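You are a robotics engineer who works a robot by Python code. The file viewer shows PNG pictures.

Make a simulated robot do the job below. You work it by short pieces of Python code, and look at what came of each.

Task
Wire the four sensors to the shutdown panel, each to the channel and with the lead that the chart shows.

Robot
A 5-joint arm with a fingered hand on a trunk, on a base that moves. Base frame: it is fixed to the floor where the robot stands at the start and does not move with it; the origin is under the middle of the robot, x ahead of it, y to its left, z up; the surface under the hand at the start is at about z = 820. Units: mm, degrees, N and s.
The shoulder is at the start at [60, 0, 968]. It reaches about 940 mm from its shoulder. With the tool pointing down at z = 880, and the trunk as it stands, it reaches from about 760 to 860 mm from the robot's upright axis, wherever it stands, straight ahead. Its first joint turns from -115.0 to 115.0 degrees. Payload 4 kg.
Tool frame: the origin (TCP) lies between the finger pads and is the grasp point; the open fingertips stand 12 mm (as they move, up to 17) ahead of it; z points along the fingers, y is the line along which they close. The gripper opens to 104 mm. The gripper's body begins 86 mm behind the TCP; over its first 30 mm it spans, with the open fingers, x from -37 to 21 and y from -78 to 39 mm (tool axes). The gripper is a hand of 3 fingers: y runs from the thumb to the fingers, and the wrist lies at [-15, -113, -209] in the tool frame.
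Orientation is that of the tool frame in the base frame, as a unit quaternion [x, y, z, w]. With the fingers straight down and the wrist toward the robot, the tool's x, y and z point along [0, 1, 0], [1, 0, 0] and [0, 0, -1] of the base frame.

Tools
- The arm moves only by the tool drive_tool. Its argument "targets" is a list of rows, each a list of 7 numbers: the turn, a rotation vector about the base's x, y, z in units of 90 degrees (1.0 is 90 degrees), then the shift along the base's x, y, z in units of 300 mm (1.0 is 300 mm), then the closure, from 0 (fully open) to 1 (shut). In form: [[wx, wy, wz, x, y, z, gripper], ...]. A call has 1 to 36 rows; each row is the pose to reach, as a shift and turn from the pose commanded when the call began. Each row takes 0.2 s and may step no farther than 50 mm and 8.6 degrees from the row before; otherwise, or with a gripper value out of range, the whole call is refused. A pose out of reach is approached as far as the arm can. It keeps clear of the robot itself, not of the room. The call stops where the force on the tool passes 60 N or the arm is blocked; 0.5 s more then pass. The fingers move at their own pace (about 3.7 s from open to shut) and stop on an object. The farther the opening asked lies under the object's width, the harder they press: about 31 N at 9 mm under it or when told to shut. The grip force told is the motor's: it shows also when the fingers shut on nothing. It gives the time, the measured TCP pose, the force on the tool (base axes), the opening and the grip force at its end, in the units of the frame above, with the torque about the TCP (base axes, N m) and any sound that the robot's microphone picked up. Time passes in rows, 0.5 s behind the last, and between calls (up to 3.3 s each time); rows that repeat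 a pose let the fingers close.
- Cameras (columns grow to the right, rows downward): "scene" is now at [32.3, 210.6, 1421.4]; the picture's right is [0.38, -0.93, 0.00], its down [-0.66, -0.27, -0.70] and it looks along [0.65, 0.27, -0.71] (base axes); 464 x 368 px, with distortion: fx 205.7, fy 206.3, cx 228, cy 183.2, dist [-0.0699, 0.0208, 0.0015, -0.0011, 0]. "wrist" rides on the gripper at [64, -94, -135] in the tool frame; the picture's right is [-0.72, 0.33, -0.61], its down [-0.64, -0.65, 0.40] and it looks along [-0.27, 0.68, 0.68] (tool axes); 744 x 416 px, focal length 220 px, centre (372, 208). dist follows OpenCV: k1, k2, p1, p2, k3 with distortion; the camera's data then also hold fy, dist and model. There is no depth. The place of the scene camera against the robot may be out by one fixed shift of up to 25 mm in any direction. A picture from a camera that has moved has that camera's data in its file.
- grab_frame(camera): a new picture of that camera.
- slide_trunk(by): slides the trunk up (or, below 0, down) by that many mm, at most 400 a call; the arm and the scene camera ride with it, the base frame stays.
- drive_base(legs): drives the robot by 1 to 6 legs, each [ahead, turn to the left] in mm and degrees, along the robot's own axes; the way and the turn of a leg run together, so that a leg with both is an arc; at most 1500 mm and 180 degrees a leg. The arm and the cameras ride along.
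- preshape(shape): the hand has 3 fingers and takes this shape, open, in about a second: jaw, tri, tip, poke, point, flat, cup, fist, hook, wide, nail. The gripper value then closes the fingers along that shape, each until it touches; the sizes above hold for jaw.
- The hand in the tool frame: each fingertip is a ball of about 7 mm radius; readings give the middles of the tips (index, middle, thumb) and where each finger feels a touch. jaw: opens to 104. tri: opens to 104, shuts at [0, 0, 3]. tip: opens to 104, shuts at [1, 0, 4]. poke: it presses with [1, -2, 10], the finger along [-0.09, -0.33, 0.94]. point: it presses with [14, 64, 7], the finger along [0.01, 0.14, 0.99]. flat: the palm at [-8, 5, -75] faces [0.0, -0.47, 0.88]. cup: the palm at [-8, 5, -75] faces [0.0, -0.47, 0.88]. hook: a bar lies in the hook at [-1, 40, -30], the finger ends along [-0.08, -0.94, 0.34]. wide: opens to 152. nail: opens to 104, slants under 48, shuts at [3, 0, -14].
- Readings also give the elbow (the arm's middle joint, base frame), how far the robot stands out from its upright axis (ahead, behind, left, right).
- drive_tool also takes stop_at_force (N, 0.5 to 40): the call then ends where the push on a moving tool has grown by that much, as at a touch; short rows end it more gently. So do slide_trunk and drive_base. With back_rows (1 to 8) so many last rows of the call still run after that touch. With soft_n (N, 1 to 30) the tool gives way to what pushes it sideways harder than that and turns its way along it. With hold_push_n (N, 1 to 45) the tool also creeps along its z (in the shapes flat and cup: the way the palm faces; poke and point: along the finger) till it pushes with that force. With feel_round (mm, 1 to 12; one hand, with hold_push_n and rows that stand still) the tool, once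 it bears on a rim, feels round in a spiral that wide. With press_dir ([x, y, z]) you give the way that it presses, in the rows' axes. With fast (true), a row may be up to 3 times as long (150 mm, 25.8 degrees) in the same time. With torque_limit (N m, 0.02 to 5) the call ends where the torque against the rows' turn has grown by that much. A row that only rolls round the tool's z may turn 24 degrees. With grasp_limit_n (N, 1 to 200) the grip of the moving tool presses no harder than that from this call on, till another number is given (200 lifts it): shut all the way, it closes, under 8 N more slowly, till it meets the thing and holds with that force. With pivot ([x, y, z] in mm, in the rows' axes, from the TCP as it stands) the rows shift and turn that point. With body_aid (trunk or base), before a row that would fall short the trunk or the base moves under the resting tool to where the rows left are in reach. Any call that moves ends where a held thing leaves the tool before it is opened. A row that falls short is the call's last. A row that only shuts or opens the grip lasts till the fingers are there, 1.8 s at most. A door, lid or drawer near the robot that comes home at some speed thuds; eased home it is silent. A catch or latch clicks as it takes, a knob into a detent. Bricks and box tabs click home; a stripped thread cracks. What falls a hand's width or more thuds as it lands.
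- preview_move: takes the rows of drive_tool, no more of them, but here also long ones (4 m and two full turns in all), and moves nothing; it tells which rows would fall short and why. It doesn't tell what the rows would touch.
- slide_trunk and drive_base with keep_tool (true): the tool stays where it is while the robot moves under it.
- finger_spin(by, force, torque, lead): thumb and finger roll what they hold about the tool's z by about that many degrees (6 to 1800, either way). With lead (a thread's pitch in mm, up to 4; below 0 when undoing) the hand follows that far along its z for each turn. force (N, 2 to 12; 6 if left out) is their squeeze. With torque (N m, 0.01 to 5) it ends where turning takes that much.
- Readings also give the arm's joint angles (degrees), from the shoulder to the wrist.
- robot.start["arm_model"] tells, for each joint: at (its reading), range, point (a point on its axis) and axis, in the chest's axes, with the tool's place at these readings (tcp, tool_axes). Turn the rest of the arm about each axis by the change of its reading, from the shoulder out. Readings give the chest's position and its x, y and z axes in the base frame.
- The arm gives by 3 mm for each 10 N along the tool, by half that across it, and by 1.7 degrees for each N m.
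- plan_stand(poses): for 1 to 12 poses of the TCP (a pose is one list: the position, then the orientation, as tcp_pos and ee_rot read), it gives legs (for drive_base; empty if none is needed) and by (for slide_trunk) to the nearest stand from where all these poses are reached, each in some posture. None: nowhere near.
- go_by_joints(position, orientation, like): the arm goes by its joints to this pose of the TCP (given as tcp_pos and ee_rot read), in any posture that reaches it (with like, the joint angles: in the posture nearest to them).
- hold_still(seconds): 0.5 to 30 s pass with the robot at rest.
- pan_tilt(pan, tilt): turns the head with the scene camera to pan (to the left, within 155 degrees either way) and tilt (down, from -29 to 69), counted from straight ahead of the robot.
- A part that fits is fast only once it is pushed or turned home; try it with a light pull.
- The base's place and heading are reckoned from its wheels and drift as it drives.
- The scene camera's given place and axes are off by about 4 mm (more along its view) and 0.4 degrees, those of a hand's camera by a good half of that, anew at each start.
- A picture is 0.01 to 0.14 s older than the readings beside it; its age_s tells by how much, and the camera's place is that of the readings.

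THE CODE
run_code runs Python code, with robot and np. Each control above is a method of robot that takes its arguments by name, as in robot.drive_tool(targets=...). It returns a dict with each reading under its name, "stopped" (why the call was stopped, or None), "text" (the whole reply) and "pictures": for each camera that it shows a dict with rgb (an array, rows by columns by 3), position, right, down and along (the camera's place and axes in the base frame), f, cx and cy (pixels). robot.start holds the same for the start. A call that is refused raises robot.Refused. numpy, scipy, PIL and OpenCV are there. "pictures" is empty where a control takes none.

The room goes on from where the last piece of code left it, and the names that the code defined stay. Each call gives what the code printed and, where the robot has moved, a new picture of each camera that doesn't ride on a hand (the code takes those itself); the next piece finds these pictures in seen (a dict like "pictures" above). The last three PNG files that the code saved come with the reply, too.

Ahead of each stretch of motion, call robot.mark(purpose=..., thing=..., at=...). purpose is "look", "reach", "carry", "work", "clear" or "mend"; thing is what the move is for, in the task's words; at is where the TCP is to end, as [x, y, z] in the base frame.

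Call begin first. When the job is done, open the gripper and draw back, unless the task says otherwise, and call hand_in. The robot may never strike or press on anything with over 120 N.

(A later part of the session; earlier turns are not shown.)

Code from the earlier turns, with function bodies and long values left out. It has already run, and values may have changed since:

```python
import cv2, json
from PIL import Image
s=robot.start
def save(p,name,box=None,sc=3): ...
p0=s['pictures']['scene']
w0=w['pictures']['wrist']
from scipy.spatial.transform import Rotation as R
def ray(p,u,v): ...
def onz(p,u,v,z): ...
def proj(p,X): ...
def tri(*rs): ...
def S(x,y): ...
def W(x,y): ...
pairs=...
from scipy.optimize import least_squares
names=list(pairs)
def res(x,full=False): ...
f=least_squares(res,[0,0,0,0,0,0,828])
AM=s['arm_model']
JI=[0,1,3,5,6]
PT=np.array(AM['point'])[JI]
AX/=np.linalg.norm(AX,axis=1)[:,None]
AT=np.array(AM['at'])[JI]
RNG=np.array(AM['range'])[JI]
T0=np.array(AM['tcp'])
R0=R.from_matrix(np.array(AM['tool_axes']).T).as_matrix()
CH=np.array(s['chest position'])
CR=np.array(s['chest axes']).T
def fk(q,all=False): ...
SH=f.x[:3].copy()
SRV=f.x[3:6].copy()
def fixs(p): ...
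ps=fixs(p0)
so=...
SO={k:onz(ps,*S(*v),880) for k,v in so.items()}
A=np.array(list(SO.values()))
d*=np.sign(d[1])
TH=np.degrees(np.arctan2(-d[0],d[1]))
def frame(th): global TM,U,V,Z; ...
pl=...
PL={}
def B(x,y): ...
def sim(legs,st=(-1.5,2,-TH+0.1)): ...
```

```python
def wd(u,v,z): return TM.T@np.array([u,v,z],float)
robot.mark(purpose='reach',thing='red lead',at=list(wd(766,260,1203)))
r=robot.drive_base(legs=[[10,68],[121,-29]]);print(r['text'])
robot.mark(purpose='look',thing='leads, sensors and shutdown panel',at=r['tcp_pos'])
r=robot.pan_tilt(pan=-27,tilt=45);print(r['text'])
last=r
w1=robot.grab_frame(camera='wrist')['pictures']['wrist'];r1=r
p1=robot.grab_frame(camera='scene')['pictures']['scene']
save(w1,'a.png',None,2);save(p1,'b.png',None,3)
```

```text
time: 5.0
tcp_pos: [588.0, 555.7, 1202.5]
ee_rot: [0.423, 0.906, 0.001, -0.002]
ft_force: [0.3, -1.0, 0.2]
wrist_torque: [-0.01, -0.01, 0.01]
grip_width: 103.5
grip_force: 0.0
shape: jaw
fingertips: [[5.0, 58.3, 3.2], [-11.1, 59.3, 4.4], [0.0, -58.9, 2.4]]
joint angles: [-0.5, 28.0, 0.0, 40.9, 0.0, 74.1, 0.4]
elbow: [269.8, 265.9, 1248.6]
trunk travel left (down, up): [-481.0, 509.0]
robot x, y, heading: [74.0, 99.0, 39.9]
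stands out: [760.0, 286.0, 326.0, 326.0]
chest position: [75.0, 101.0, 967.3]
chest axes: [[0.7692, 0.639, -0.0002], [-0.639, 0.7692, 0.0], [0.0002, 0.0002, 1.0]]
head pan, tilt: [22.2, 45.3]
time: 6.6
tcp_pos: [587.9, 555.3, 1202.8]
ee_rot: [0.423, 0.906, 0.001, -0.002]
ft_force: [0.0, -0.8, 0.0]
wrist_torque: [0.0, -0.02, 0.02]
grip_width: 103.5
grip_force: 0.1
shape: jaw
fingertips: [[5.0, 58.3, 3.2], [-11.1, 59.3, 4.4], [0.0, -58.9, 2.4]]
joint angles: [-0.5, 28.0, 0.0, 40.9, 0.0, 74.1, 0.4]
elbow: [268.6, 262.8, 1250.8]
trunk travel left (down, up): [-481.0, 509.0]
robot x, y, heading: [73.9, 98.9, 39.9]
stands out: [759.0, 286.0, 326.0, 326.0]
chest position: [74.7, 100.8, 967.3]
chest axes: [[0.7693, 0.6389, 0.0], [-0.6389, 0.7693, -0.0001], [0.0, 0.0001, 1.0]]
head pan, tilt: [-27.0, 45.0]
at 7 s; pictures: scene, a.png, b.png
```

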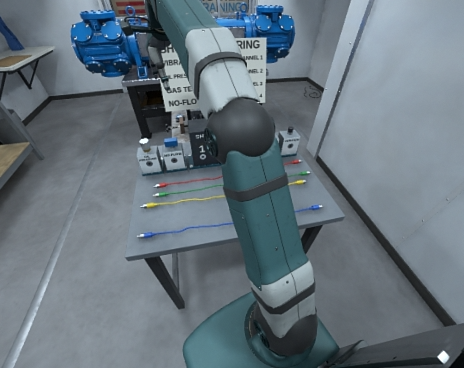

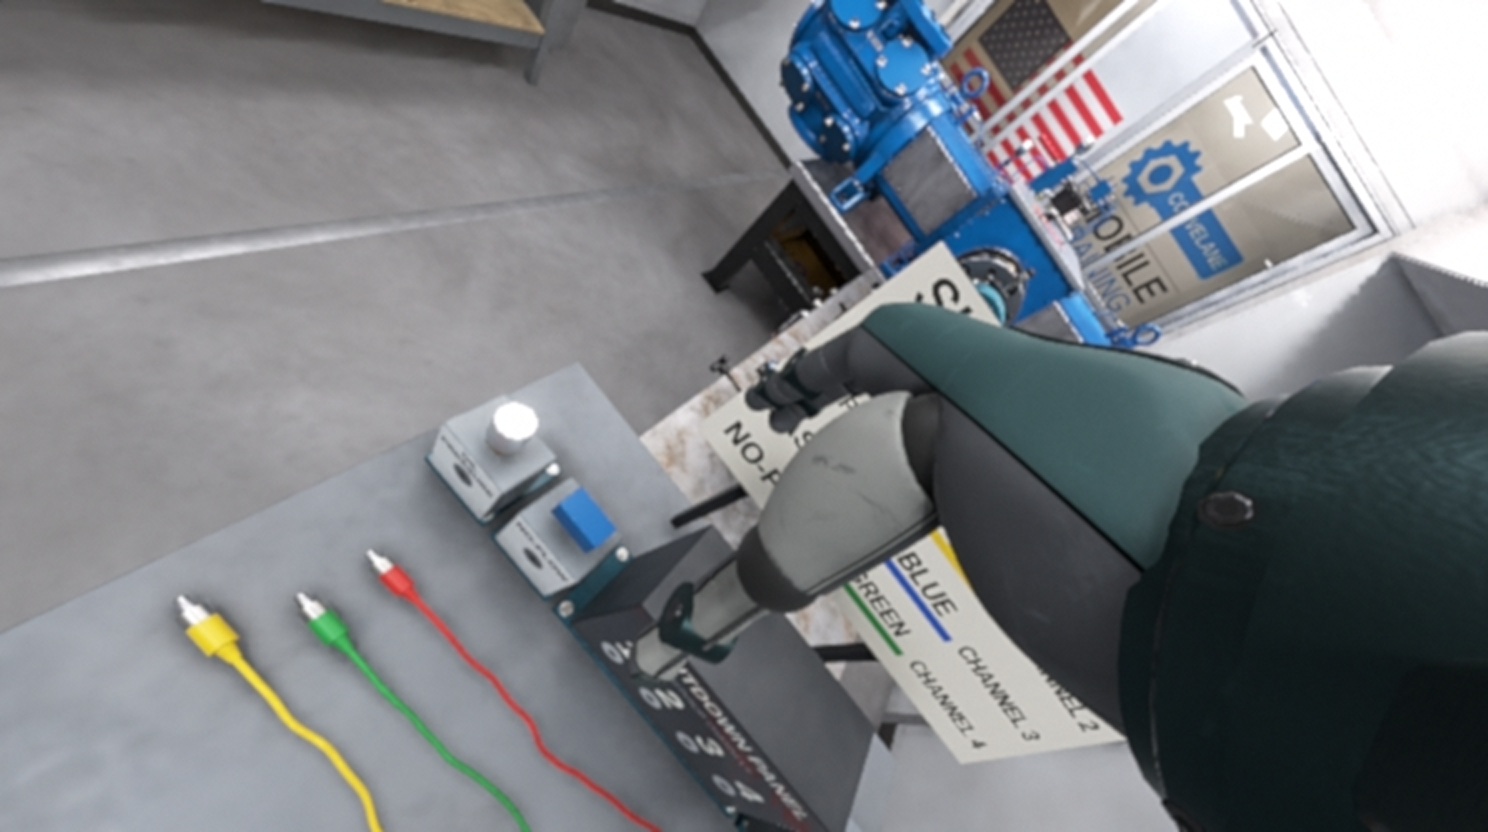

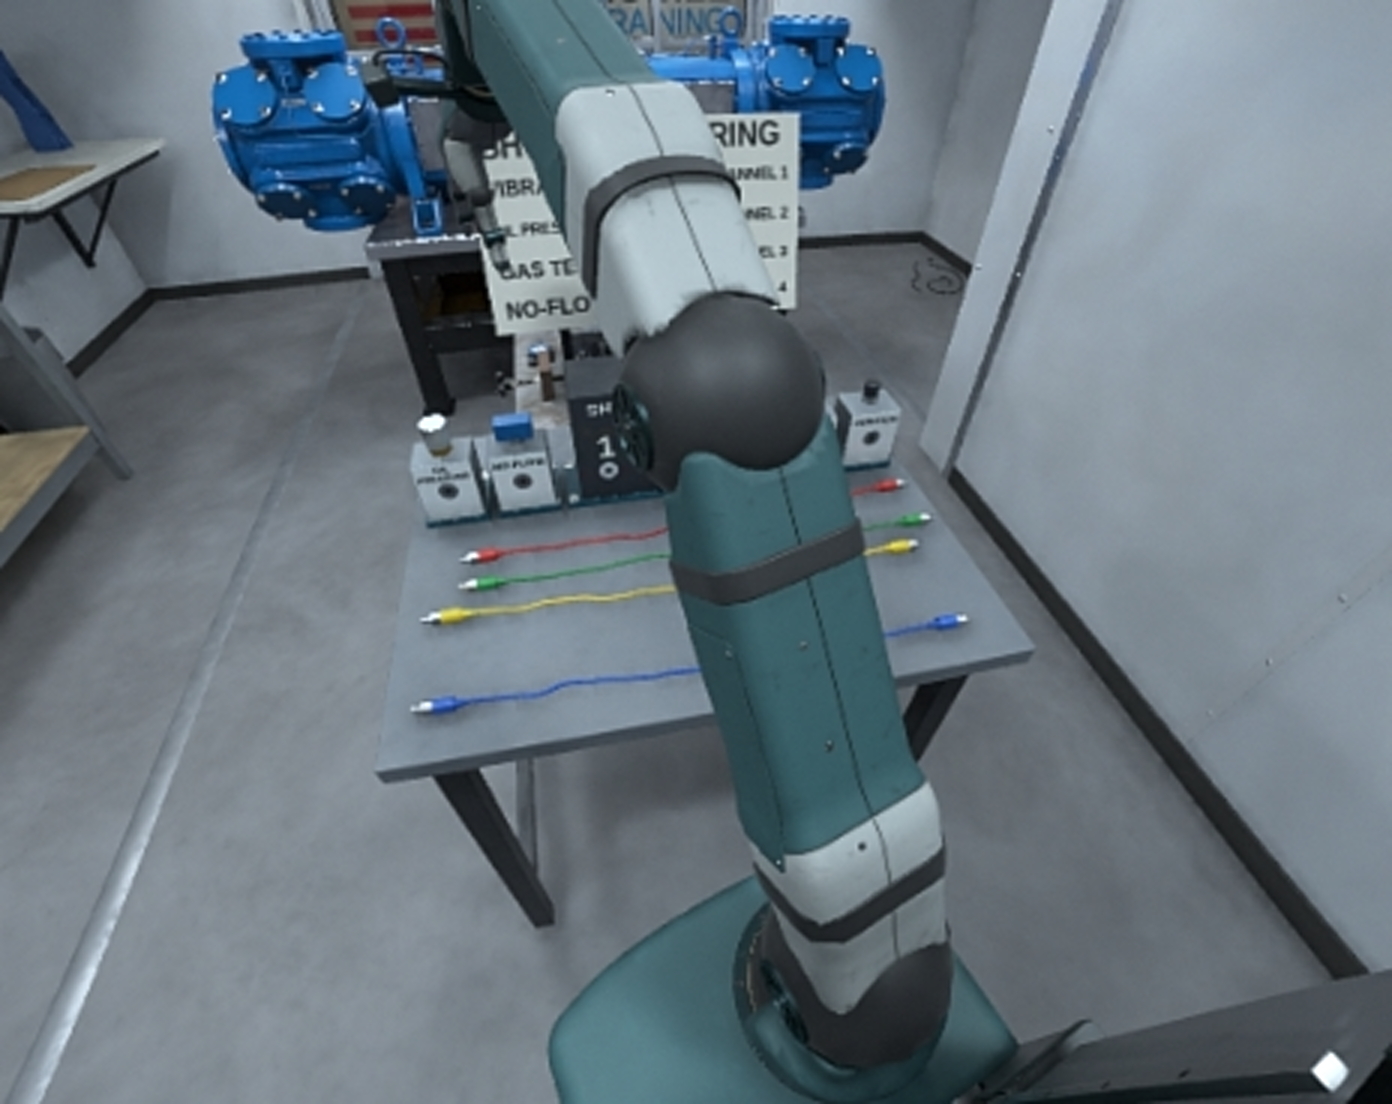

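```python
def upd(r):
    global last,CH,CR
    last=r;CH=np.array(r['chest position']);CR=R.from_matrix(np.array(r['chest axes']).T).as_matrix()
upd(last)
def pose(r=None):
    r=r or last; return np.array(r['tcp_pos']),R.from_quat(r['ee_rot']).as_matrix()
def qnow(): return np.array(last['joint angles'])[JI]
print(fk(qnow())[0],pose()[0],np.degrees(R.from_matrix(fk(qnow())[1]@pose()[1].T).as_rotvec()))
for k,a in {'redL':(396,580),'greenL':(327,628),'yelL':(212,634)}.items(): print(k,TM@onz(w1,*W(*a),828),TM@PL[k])
for k,a in {'oil':(463,474),'nof':(534,559),'1':(613,653),'2':(651,698),'3':(688,742),'4':(724,785)}.items(): print(k,TM@onz(w1,*W(*a),880),TM@SO[k],TM@tri(ray(w1,*W(*a)),ray(ps,*S(*so[k])))[0])
print(TM@tri(ray(w1,*W(688,742)),ray(w0,*W(118,310)))[0],TM@tri(ray(w1,*W(724,785)),ray(w0,*W(232,343)))[0])
CT=np.array([1,0,4.])
def ik_pick(P,a,alpha,q0=None):
    n=np.cross(a,Z);n*=np.sign(n@U);y=n*np.cos(np.radians(alpha))+Z*np.sin(np.radians(alpha))
    def e(q):
        t,M=fk(q);return np.r_[t+M@CT-P,200*(M[:,1]-y)]
    f=least_squares(e,q0 if q0 is not None else [0,50,70,20,0]);assert f.cost<1e-3,f.cost
    return f.x
def ik_axis(P,a,ct,at,q0):
    def e(q):
        t,M=fk(q);return np.r_[t+M@ct-P,200*(M@at-a)]
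    f=least_squares(e,q0);assert f.cost<1e-3,f.cost
    return f.x
# task coordinates: pinch point (u,v,z), pitch sum, roll
def q2x(q):
    t,M=fk(q);return np.r_[TM@(t+M@CT),q[1]+q[2]+q[3],q[4]]
def x2q(x,q0=None):
    f=least_squares(lambda q:q2x(q)-x,q0 if q0 is not None else [0,50,70,20,x[4]]);assert f.cost<1e-3,(f.cost,x)
    return f.x
job={'redL':'1','redR':'vib','greenR':'4','greenL':'nof','yelR':'2','yelL':'oil','blueL':'3','blueR':'gas'}
for k,so_ in job.items():
    sg=1 if k[-1]=='L' else -1
    q=ik_pick(PL[k],sg*V,0);M=fk(q)[1];at=M.T@(sg*V)
    q2=ik_axis(SO[so_]-14*U,U,CT,at,[0,50,70,40,sg*80])
    print(k,q,np.degrees(np.arcsin(at[2])).round(1),q2,TM@fk(q2)[1][:,2]*100,TM@(fk(q2)[0]+fk(q2)[1]@[64,-94,-135]))
save(w1,'a.png',(70,180,390,416),4)
```

```text
[ 586.9  553.1 1202.8] [ 587.9  555.3 1202.8] [-0.   0.  -0.1]
redL [715.5 346.1 828. ] [718.5 343.4 828. ]
greenL [664.2 344.8 828. ] [667.7 343.  828. ]
yelL [619.2 386.9 828. ] [622.4 384.7 828. ]
oil [795.1 388.7 880. ] [799.7 385.8 880. ] [794.  386.  884.3]
nof [795.4 286.  880. ] [799.4 286.1 880. ] [794.4 285.8 883.8]
1 [796.1 167.7 880. ] [797.5 168.2 880. ] [795.6 168.2 881.5]
2 [796.6 109.1 880. ] [798.1 109.9 880. ] [795.9 110.  881.8]
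3 [796.9  50.7 880. ] [797.5  53.1 880. ] [796.   52.7 881.8]
4 [797.2  -7.3 880. ] [797.1  -5.  880. ] [796.4  -5.4 881.3]
[796.1  52.4 883.2] [796.4  -5.5 882.7]
redL [ -7.1  28.7 105.8   4.8  28.9] 18.4 [ 10.2  30.9  87.4  47.  107. ] [ 31.5  60.8 -72.8] [ 799.4  143.  1056.7]
redR [ 43.7  35.7  92.7   8.6 -36. ] 23.6 [  38.3   41.1   71.    47.6 -128.8] [ 40.1 -67.6 -61.8] [ 672.4 -211.5 1018.2]
greenR [ 46.8  26.  110.3  -1.  -40.4] 27.1 [  19.5   30.7   88.    39.9 -111.3] [ 45.6 -59.3 -66.4] [ 663.7  -11.8 1013.5]
greenL [ -8.9  22.7 116.4  -0.5  31.4] 20.1 [ -0.8  33.9  83.4  46.1 119.6] [ 34.4  64.7 -68. ] [ 796.7  249.2 1055. ]
yelR [ 45.9  18.6 122.   -4.8 -39.2] 26.1 [  9.   31.6  85.9  41.8 -99.3] [ 44.  -54.6 -71.3] [ 666.3   94.4 1014.2]
yelL [-14.6  20.2 122.8  -7.1  39. ] 26.0 [ -9.5  36.7  81.   39.5 133.3] [ 43.9  68.9 -57.7] [ 781.3  329.1 1050. ]
blueL [-22.4   9.3 145.6 -24.8  50.5] 36.1 [ 20.8  24.4 102.6  24.8 107.8] [ 58.9  52.2 -61.7] [ 752.5   28.3 1054.8]
blueR [ 53.7   4.8 146.5 -21.1 -50.6] 36.2 [  30.2   30.2   92.3   28.3 -130.3] [ 59.  -62.8 -50.8] [ 652.4 -124.3 1000.2]
at 7 s; pictures: a.png
```

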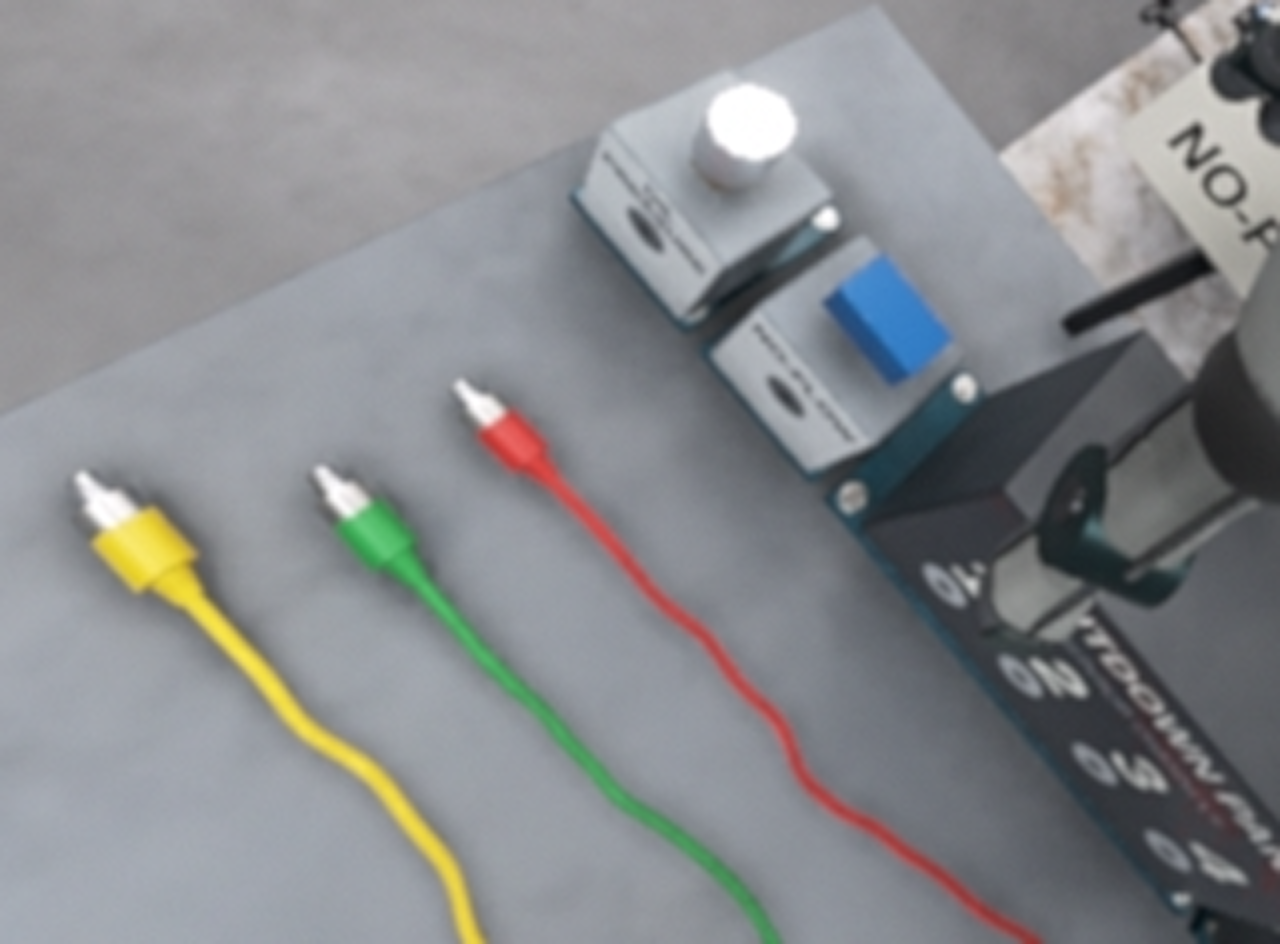

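```python
from scipy.interpolate import BSpline
def path(xs,g0,g1,step=40,rot=7.5,gspan=(0,1),nmin=2):
    xs=np.array(xs,float);n=len(xs);k=min(3,n-1)
    kn=np.r_[np.zeros(k),np.linspace(0,1,n-k+1),np.ones(k)];sp=BSpline(kn,xs,k)
    ts=np.linspace(0,1,41);q=qnow();P=[]
    for t in ts: q=x2q(sp(t),q);P.append(fk(q))
    c=np.r_[0,np.cumsum([max(np.linalg.norm(b[0]-a[0])/step,np.degrees(R.from_matrix(b[1]@a[1].T).magnitude())/rot)+1e-9 for a,b in zip(P,P[1:])])]
    N=nmin
    while True:
        w=np.minimum(1,np.minimum(np.arange(1,N+1)*0.55,np.arange(N,0,-1)*0.4))
        if w.sum()>=c[-1]: break
        N+=1
    fr=np.cumsum(w)/w.sum();out=[];q=qnow()
    for a in fr:
        q=x2q(sp(np.interp(a*c[-1],c,ts)),q)
        assert (q>RNG[:,0]).all() and (q<RNG[:,1]).all(),q
        out.append(fk(q)+(g0+(g1-g0)*np.clip((a-gspan[0])/(gspan[1]-gspan[0]),0,1),))
    return out
def xnow():
    t,M=pose()
    f=least_squares(lambda q:np.r_[fk(q)[0]+fk(q)[1]@CT-t-M@CT,5*R.from_matrix(fk(q)[1]@M.T).as_rotvec()],qnow())
    return q2x(f.x)
def rows(P,ref=None):
    t0,M0=ref or pose()
    return [[*(np.degrees(R.from_matrix(M@M0.T).as_rotvec())/90).tolist(),*((t-t0)/300).tolist(),float(g)] for t,M,g in P]
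def show(r=None,full=False):
    r=r or last
    if full: print(r['text'])
    t,M=pose(r)
    known=('time','tcp_pos','ee_rot','ft_force','wrist_torque','grip_width','grip_force','shape','joint angles','elbow','trunk travel','robot x','stands out','chest','head pan')
    print('t',r['time'],'x',xnow(),'F',TM@r['ft_force'],'T',r['wrist_torque'],'w',r['grip_width'],r['grip_force'],'chestz',r['chest position'][2],'stop',r['stopped'])
    print('   ',' | '.join(l for l in r['text'].split('\n') if not l.startswith(known)))
def drive(rw,**k):
    r=robot.drive_tool(targets=rw,**k);upd(r);show();return r
def G(w): return 1-w/104
views={}
def snap(name):
    p=dict(robot.grab_frame(camera='wrist')['pictures']['wrist'])
    ims=[p['rgb'].astype(float)]+[robot.grab_frame(camera='wrist')['pictures']['wrist']['rgb'].astype(float) for i in range(2)]
    p['rgb']=np.mean(ims,0).round().astype(np.uint8);p['pose']=pose();p['tips']=last['fingertips'];views[name]=p;return p
Pk=wd(715.5,344,829)
xp=q2x(ik_pick(Pk,V,2));xh=xp+[0,-10,45,0,0]
robot.mark(purpose='reach',thing='red lead, left plug',at=list(fk(x2q(xp))[0]))
r=robot.preshape(shape='tip');upd(r);show()
x0=xnow()
rw=rows(path([x0,xh+[0,-15,120,0,0],xh],0,G(40)))
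pv=robot.preview_move(targets=rw);print(len(rw),pv)
```

```text
t 7.5 x [ 763.   268.2 1198.8  143.     0.4] F [-0.2  0.5 -0.1] T [-0.01, -0.02, -0.02] w 102.9 0.0 chestz 967.3 stop None
    fingertips: [[0.8, 58.7, 3.0], [-9.1, -4.0, -43.0], [0.0, -58.9, 2.4]]
10 {'stopped': None, 'text': 'every row is in reach\nfingertips at the last pose, as now bent (base frame): [[571.0, 618.0, 877.0], [522.0, 570.0, 915.0], [463.0, 571.0, 874.0]]', 'every row is in reach': '', 'fingertips at the last pose, as now bent (base frame)': [[571.0, 618.0, 877.0], [522.0, 570.0, 915.0], [463.0, 571.0, 874.0]], 'pictures': {}}
at 8 s; pictures: scene
```

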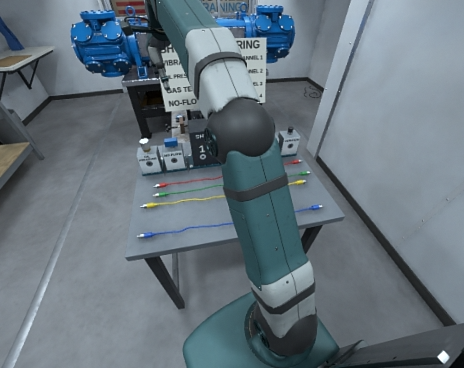

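```python
drive(rw);print(xh)
w=snap('redL_h');save(w,'a.png',None,2);save(w,'b.png',(230,170,430,350),6)
```

```text
t 10.0 x [714.3 332.9 874.7 136.9  29. ] F [-0.8 -0.3 -0.5] T [0.0, -0.01, 0.01] w 40.9 6.0 chestz 967.3 stop None
    fingertips: [[0.6, 26.1, 4.2], [-9.4, -3.6, -47.5], [0.0, -28.6, 3.0]] | joints allow a turn about the tool's z of: [0.0, 0.0]
[715.5 334.  874.  137.   29.1]
at 10 s; pictures: scene, a.png, b.png
```

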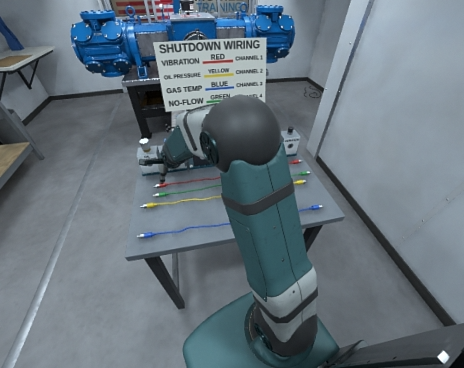

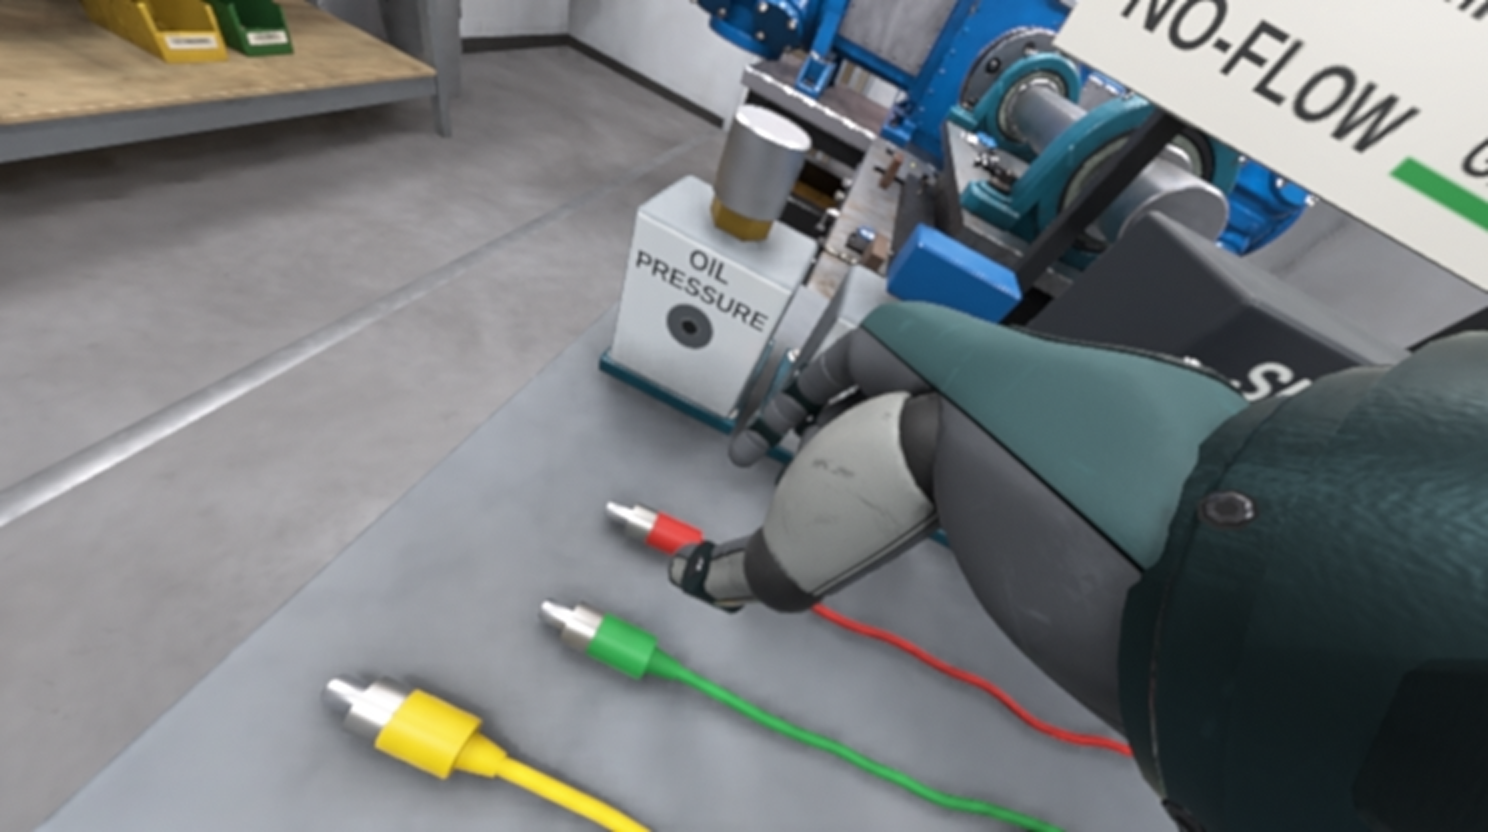

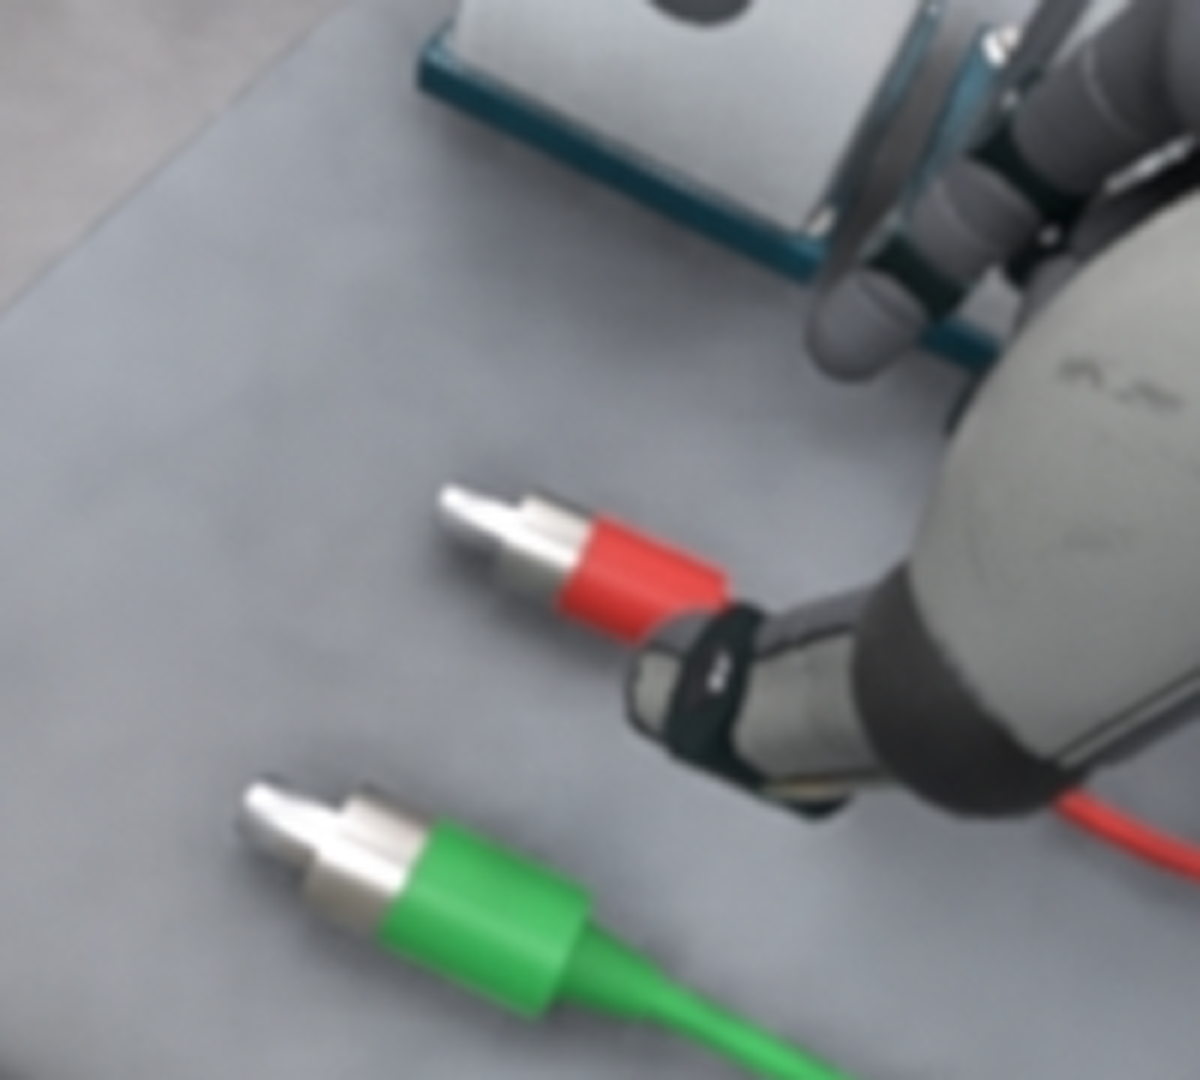

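```python
def px(box,sc): return lambda x,y:(box[0]+(x+.5)/sc-.5,box[1]+(y+.5)/sc-.5)
A_=px((70,180),4);B_=px((230,170),6)
for k,(a,b) in {'red tip':((458,380),(440,495)),'red front':((494,422),(578,560)),'green tip':((316,465),(243,797)),'green front':((360,513),(408,878)),'green rear':((396,557),(565,955))}.items():
    X,e=tri(ray(w1,*A_(*a)),ray(w,*B_(*b)));print(k,TM@X,e,TM@onz(w,*B_(*b),828))
X,e=tri(ray(w1,*A_(647,231)),ray(w,*W(689.5,326.5)));print('oil',TM@X,e)
X,e=tri(ray(w1,*A_(80,472)),ray(w,*W(324,686)));print('ytip',TM@X,e)
def over(p,name,box,sc,pts=(),lines=(),circ=()):
    im=cv2.resize(np.ascontiguousarray(p['rgb'][box[1]:box[3],box[0]:box[2]]),None,fx=sc,fy=sc,interpolation=cv2.INTER_CUBIC)
    c=lambda X:((proj(p,X)-box[:2]+.5)*sc-.5).round().astype(np.int32)
    for X in pts: cv2.drawMarker(im,tuple(int(a) for a in c(X)[0]),(255,0,255),cv2.MARKER_CROSS,12,1)
    for L in lines: cv2.polylines(im,[c(L)],False,(0,255,255),1,cv2.LINE_AA)
    for X,rr in circ: cv2.circle(im,tuple(int(a) for a in c(X)[0]),int(rr*p['f']*sc/((X-p['position'])@p['along'])),(255,255,0),1,cv2.LINE_AA)
    Image.fromarray(im).save(name)
t,M=w['pose']
print(M.T@(w['position']-t),[M.T@w[k]*100 for k in ['right','down','along']])
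over(w,'a.png',(290,190,420,320),8,circ=[(t+M@np.array(x),7) for x in w['tips']])
save(w,'b.png',(150,285,350,416),7)
```

```text
red tip [714.7 380.6 830.1] [0.3, 0.3] [715.8 380.6 828. ]
red front [714.4 356.7 832.2] [0.2, 0.2] [716.5 356.7 828. ]
green tip [665.1 380.2 829.7] [0.6, 0.6] [665.5 379.9 828. ]
green front [665.5 355.8 828.2] [0.1, 0.1] [665.6 355.9 828. ]
green rear [664.8 333.1 830.9] [0.1, 0.1] [665.7 332.9 828. ]
oil [793.2 387.  884.6] [0.2, 0.2]
ytip [619.3 423.1 824.5] [0.6, 0.6]
[  66.   -94.6 -134.1] [array([-71.9,  32.7, -61.4]), array([-64.1, -65.2,  40.4]), array([-26.8,  68.4,  67.8])]
at 10 s; pictures: a.png, b.png
```

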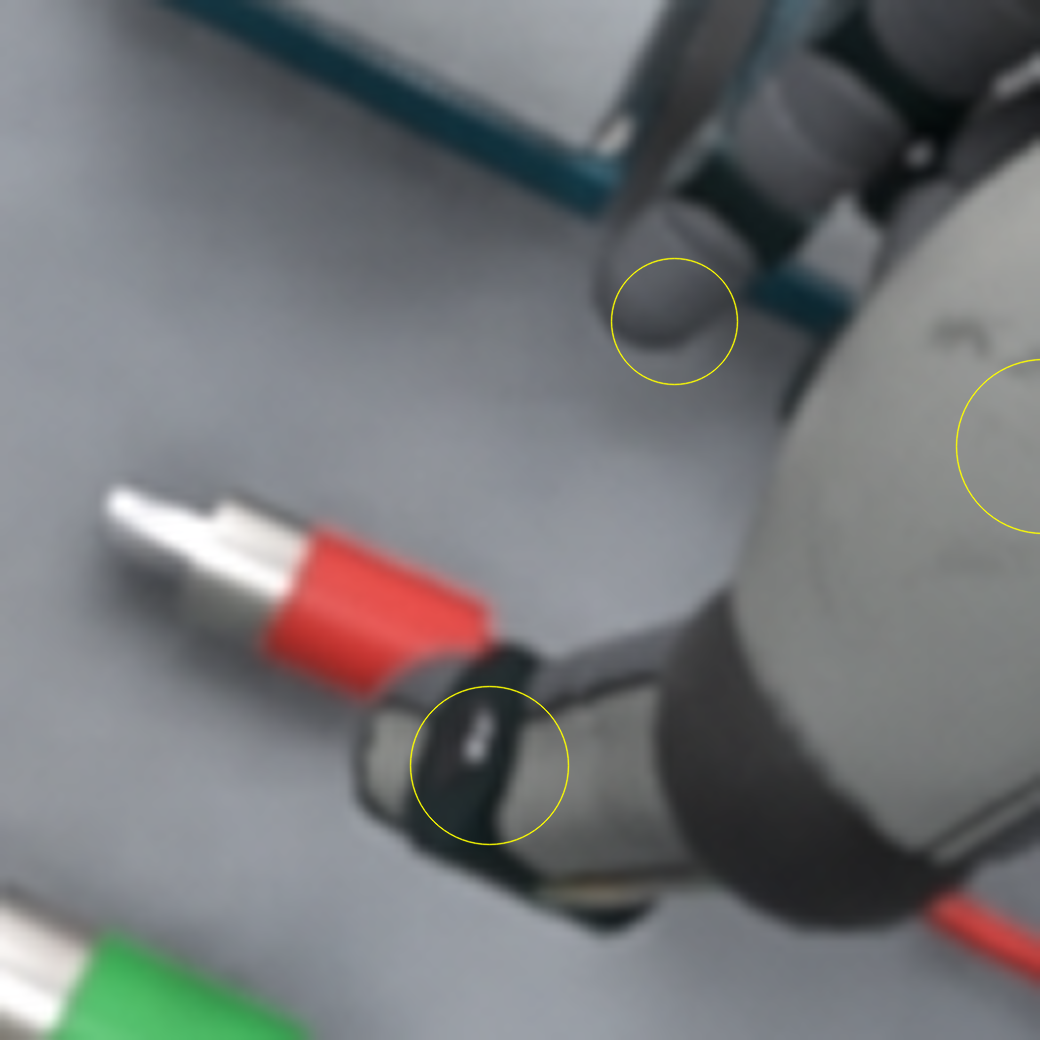

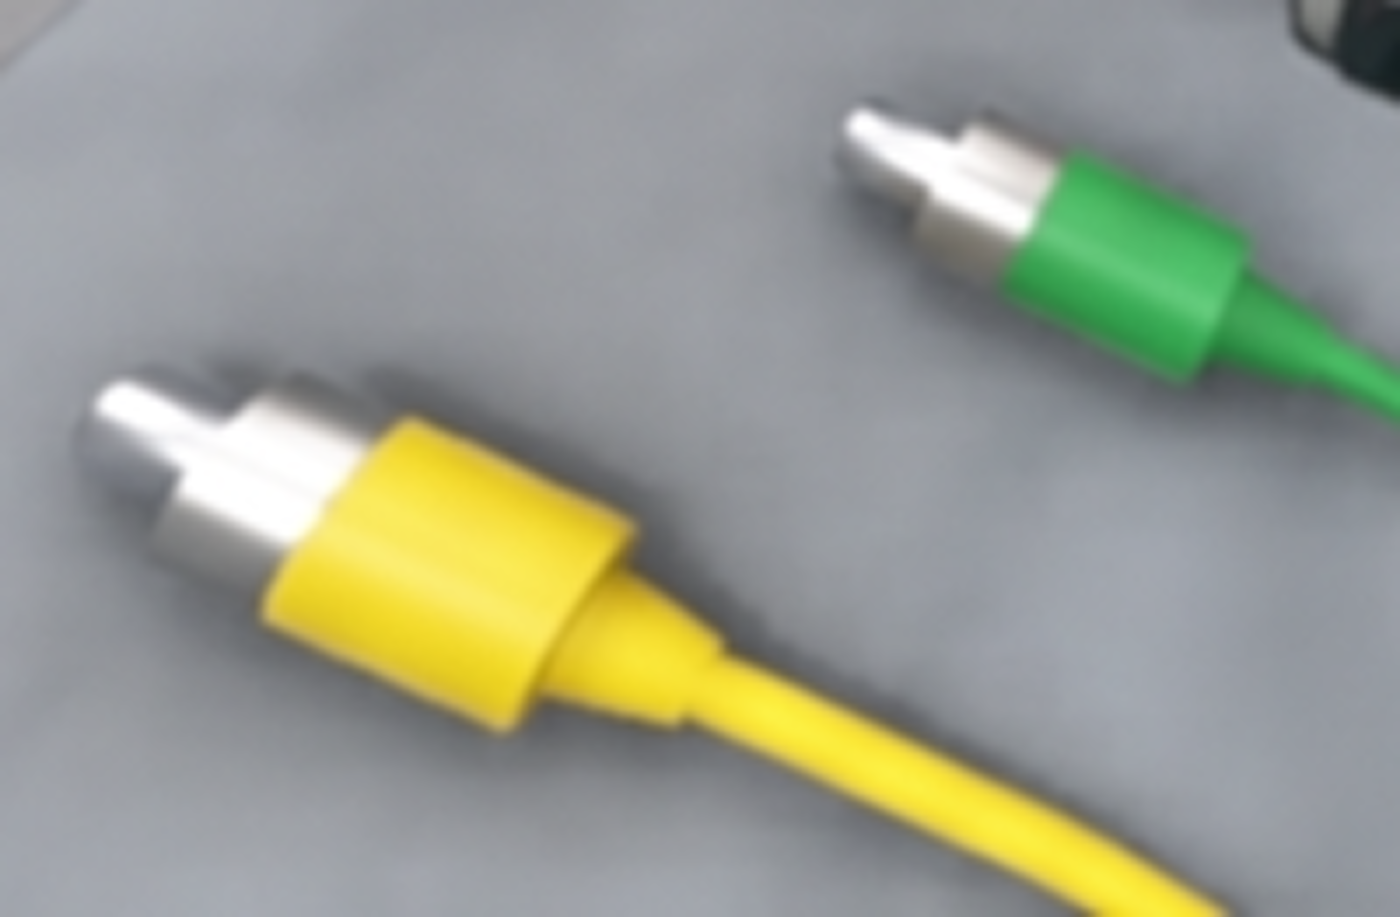

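```python
w0['pose']=pose(s);w0['tips']=s['fingertips'];w1['pose']=pose(r1);w1['tips']=r1['fingertips'];views['w1']=w1
for p in (w0,w1,w):
    t,M=p['pose'];print(M.T@(p['position']-t),[M.T@p[k]*1000 for k in ['right','down','along']])
print(fk(qnow())[0]-pose()[0], pose()[1].T@(w['position']-fk(qnow())[0]))
for p,obs in ((w0,[px((300,130),5)(*a) for a in [(394,345),(457,400),(140,1000)]]),(w1,[px((300,130),5)(*a) for a in [(394,345),(457,400),(140,1000)]])):
    t,M=p['pose']
    for x,o in zip(p['tips'],obs): print(np.array(o)-proj(p,t+M@np.array(x))[0])
t,M=w1['pose']
over(w1,'a.png',(300,160,430,360),6,circ=[(t+M@np.array(x),7) for x in w1['tips']])
for i in range(3):
    g=robot.grab_frame(camera='wrist');print(g['pictures']['wrist']['position'],list(g))
```

```text
[  62.9  -94.4 -133.9] [array([-719.8,  326.4, -612.7]), array([-640.6, -652.2,  405.2]), array([-267.3,  684.2,  678.6])]
[  63.2  -94.6 -135.6] [array([-719.3,  326.1, -613.4]), array([-640.1, -654.2,  402.9]), array([-269.9,  682.4,  679.3])]
[  66.   -94.6 -134.1] [array([-718.9,  326.7, -613.7]), array([-641.2, -652.4,  404. ]), array([-268.4,  683.9,  678.5])]
[-2.4  0.6 -0.7] [  64.8  -92.5 -135.2]
[-1.4 -2.2]
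[ 0.2 -1.6]
[-0.6  2.5]
[-0.3 -2.3]
[ 1.3 -1.7]
[0.5 3.4]
[ 418.4  569.8 1022.9] ['stopped', 'text', 'taken', 'pictures']
[ 418.4  569.8 1022.9] ['stopped', 'text', 'taken', 'pictures']
[ 418.4  569.8 1022.9] ['stopped', 'text', 'taken', 'pictures']
at 10 s; pictures: a.png
```

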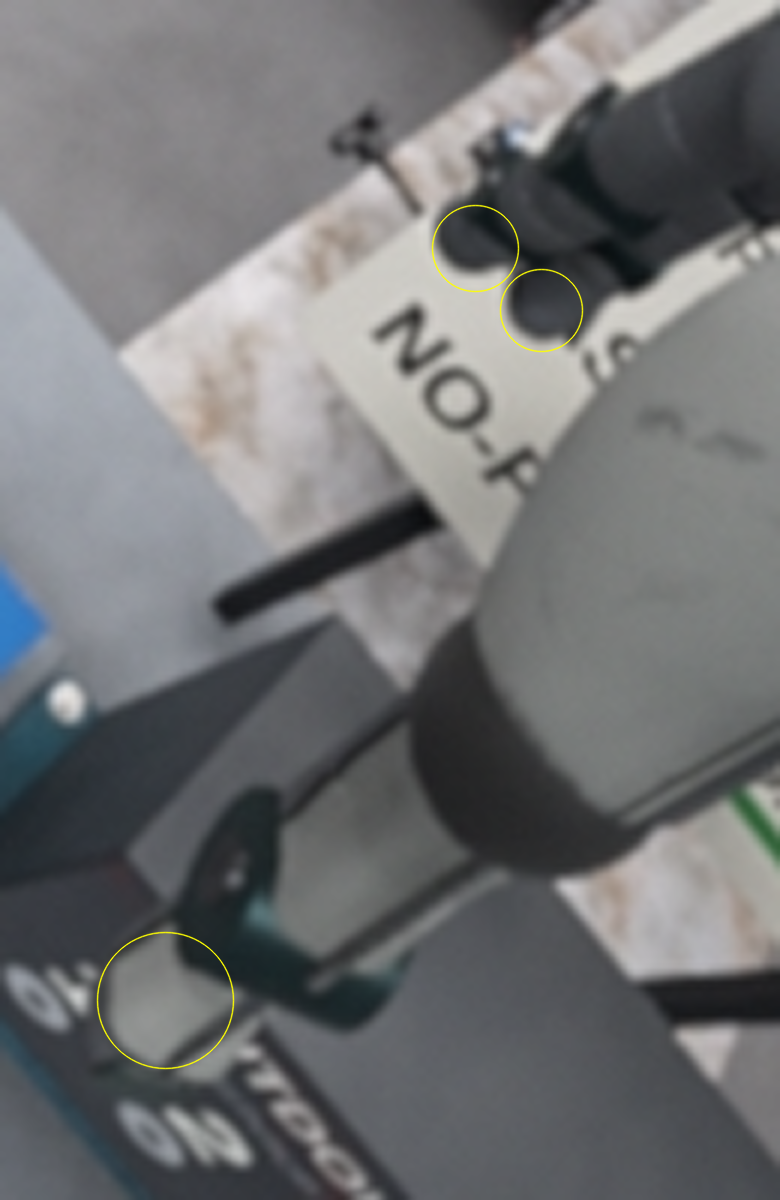

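```python
MP0=np.array([64,-94.3,-134.7]);MR0=R.from_matrix(np.array([[-719.3,326.4,-613.3],[-640.6,-652.9,404],[-268.5,683.5,678.8]]).T/1000).as_matrix()
MNT=np.zeros(6)
def cam(p,m=None,tool=False):
    m=MNT if m is None else m
    t,M=(np.zeros(3),np.eye(3)) if tool else p['pose'];q=dict(p);C=M@MR0@R.from_rotvec(np.radians(m[3:])).as_matrix()
    q['position']=t+M@(MP0+m[:3]);q['right'],q['down'],q['along']=C.T;return q
def chroma(im,c):
    r,g,b=[im[...,i].astype(float) for i in range(3)]
    return {'r':r-(g+b)/2,'g':g-(r+b)/2,'y':(r+g)/2-b,'b':b-(r+g)/2}[c]
def circle(c,a,r,n=48):
    e1=np.cross(a,[.3,.5,.8]);e1/=np.linalg.norm(e1);e2=np.cross(a,e1);th=np.linspace(0,2*np.pi,n+1)
    return c+r*(np.outer(np.cos(th),e1)+np.outer(np.sin(th),e2))
def hull(p,c,a,s0,r0,s1,r1):
    return cv2.convexHull(proj(p,np.r_[circle(c+s0*a,a,r0),circle(c+s1*a,a,r1)]).astype(np.float32))[:,0].astype(float)
def sd(H,P):
    e=np.roll(H,-1,0)-H;n=np.stack([e[:,1],-e[:,0]],1);n/=np.linalg.norm(n,axis=1)[:,None]+1e-12
    if ((H.mean(0)-H)*n).sum()>0:n=-n
    return (P@n.T-(H*n).sum(1)).max(1)
RB,LB=8,23
def edge(p,col,c,a):
    H=hull(p,c,a,-LB/2,RB,LB/2,RB);x0,y0=np.maximum(H.min(0)-12,0).astype(int);x1,y1=(H.max(0)+12).astype(int)
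    ch=cv2.resize(chroma(p['rgb'][y0:y1,x0:x1],col),None,fx=6,fy=6,interpolation=cv2.INTER_CUBIC)
    hi=np.median(ch[ch>0.6*ch.max()]);lo=np.median(ch[ch<0.3*ch.max()])
    cs=cv2.findContours((ch>(hi+lo)/2).astype(np.uint8),cv2.RETR_LIST,cv2.CHAIN_APPROX_NONE)[0]
    return (np.concatenate(cs)[::3,0]+.5)/6-.5+[x0,y0]
def pres(p,E,c,a,rb=None,lb=None):
    rb=rb or RB;lb=lb or LB
    return np.minimum(sd(hull(p,c,a,-lb/2,rb,lb/2,rb),E),sd(hull(p,c,a,-lb/2,5,-lb/2-12,3),E))
def rfit(fun,x0,scales=(4,1.5,0.6)):
    x=np.array(x0,float)
    def jac(x):
        return np.stack([(fun(x+d)-fun(x-d))/0.1 for d in np.eye(len(x))*0.05],1)
    for fs in scales: f=least_squares(fun,x,jac=jac,loss='cauchy',f_scale=fs,max_nfev=40);x=f.x
    return f
def drawplug(p,c,a,name,sc=8,m=30,pts=(),rings=()):
    Hs=[hull(p,c,a,-LB/2,RB,LB/2,RB),hull(p,c,a,-LB/2,5,-LB/2-12,3),hull(p,c,a,LB/2,7,LB/2+11,7),hull(p,c,a,LB/2+11,3.8,LB/2+24,3.8)]
    Hs+=[proj(p,circle(X,U,rr)) for X in rings for rr in (4.2,13)]
    Aa=np.concatenate(Hs);b0=np.maximum(Aa.min(0)-m,0).astype(int);b1=(Aa.max(0)+m).astype(int)
    im=cv2.resize(np.ascontiguousarray(p['rgb'][b0[1]:b1[1],b0[0]:b1[0]]),None,fx=sc,fy=sc,interpolation=cv2.INTER_CUBIC)
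    for H in Hs: cv2.polylines(im,[((H-b0+.5)*sc-.5).round().astype(np.int32)],True,(0,255,255),1,cv2.LINE_AA)
    for X in pts: cv2.drawMarker(im,tuple(int(v) for v in (proj(p,X)[0]-b0+.5)*sc),(255,0,255),cv2.MARKER_CROSS,12,1)
    Image.fromarray(im).save(name);print(name,'origin',b0,'scale',sc)
def hdir(y): return np.cos(np.radians(y))*U+np.sin(np.radians(y))*V
for col,c0 in (('g',(665.5,344.5,829)),('y',(620,386,829)),('r',(715.5,345,829))):
    vs=[cam(w1),cam(w)];Es=[edge(p,col,wd(*c0),V) for p in vs]
    f=rfit(lambda x:np.concatenate([pres(p,E,wd(*x[:3]),hdir(x[3]),x[4],x[5]) for p,E in zip(vs,Es)]),[*c0,90,8,23]);print(col,f.x)
    drawplug(vs[1],wd(*f.x[:3]),hdir(f.x[3]),col+'.png',m=15)
print('oil',TM@tri(ray(cam(w1),*A_(647,231)),ray(cam(w),*W(689.5,326.5)))[0])
```

```text
g [665.3 342.6 830.3  90.2   7.6  22.2]
g.png origin [251 282] scale 8
y [619.7 384.  829.8  90.1   7.8  22.1]
y.png origin [141 319] scale 8
r [715.9 343.5 830.3  93.    7.5  22.1]
r.png origin [284 233] scale 8
oil [793.3 386.6 884.6]
at 10 s; pictures: g.png, y.png, r.png
```

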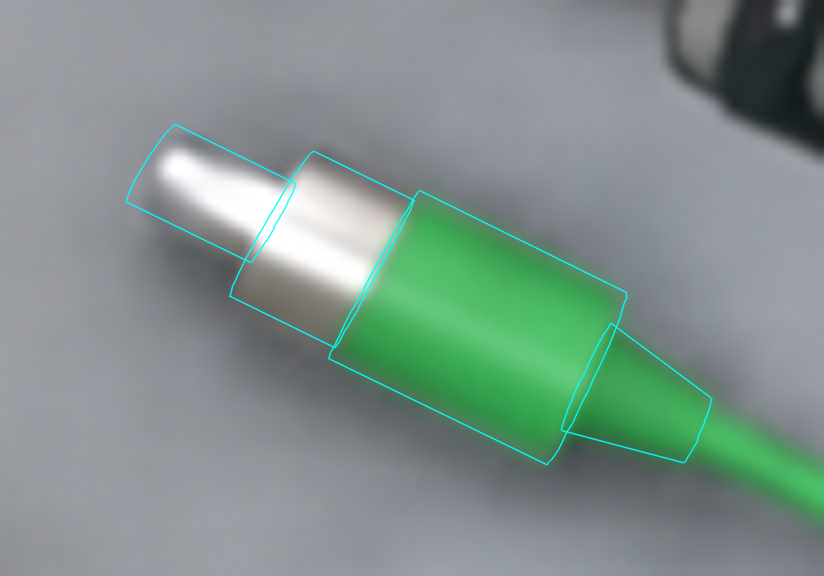

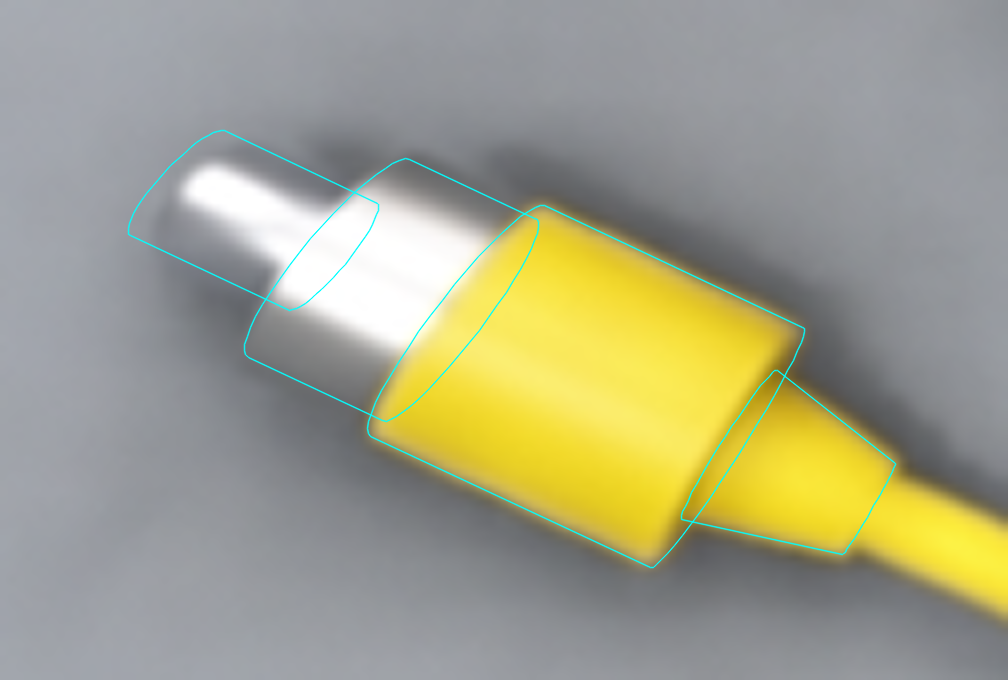

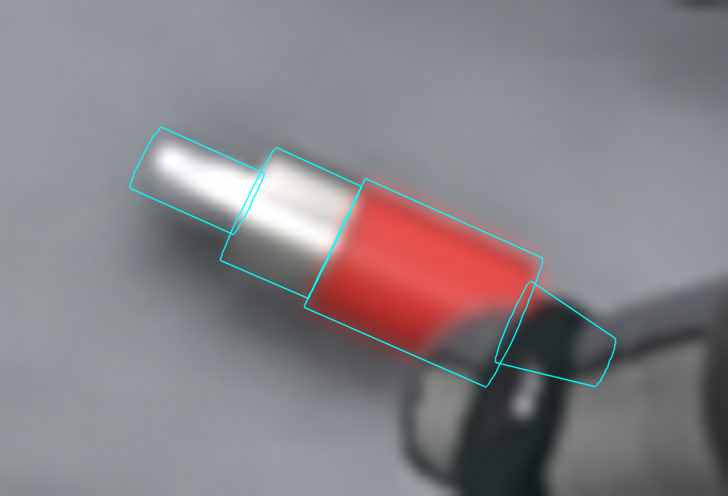

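```python
RB,LB=7.7,22.2
a=hdir(92.5);Pk=wd(715.7,343.3,830.2)
xp=q2x(ik_pick(Pk,a,2))
drive(rows(path([xnow(),xp+[0,0,20,0,0],xp+[0,0,4.5,0,0]],G(40),G(32),step=22)))
r=drive([[0,0,0,0,0,-0.9*i/300,G(32)] for i in range(1,10)],stop_at_force=2)
w=snap('redL_g');over(cam(w),'a.png',(280,190,420,320),8,circ=[(pose()[0]+pose()[1]@np.array(x),7) for x in w['tips']],pts=[Pk,Pk+35.5*a])
```

```text
t 11.3 x [716.4 343.  835.9 138.   25.8] F [0.4 0.9 0.7] T [0.03, 0.02, 0.0] w 29.4 0.1 chestz 967.3 stop None
    fingertips: [[0.3, 22.9, 4.0], [-9.4, -3.6, -47.5], [-0.2, -23.7, 3.5]] | joints allow a turn about the tool's z of: [0.0, 0.0]
t 13.4 x [715.6 342.7 830.1 138.   26. ] F [-1.3 -0.7  0. ] T [0.03, 0.0, 0.02] w 34.7 0.1 chestz 967.2 stop stopped in row 8: the force on the tool changed by as much as was asked; the commanded pose now lies on the row's line, as far along as the tool got
    fingertips: [[0.3, 22.9, 4.0], [-9.4, -3.6, -47.5], [0.4, -24.1, 1.9]] | joints allow a turn about the tool's z of: [0.0, 0.0] | stopped in row 8: the force on the tool changed by as much as was asked; the commanded pose now lies on the row's line, as far along as the tool got
at 13 s; pictures: scene, a.png
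```

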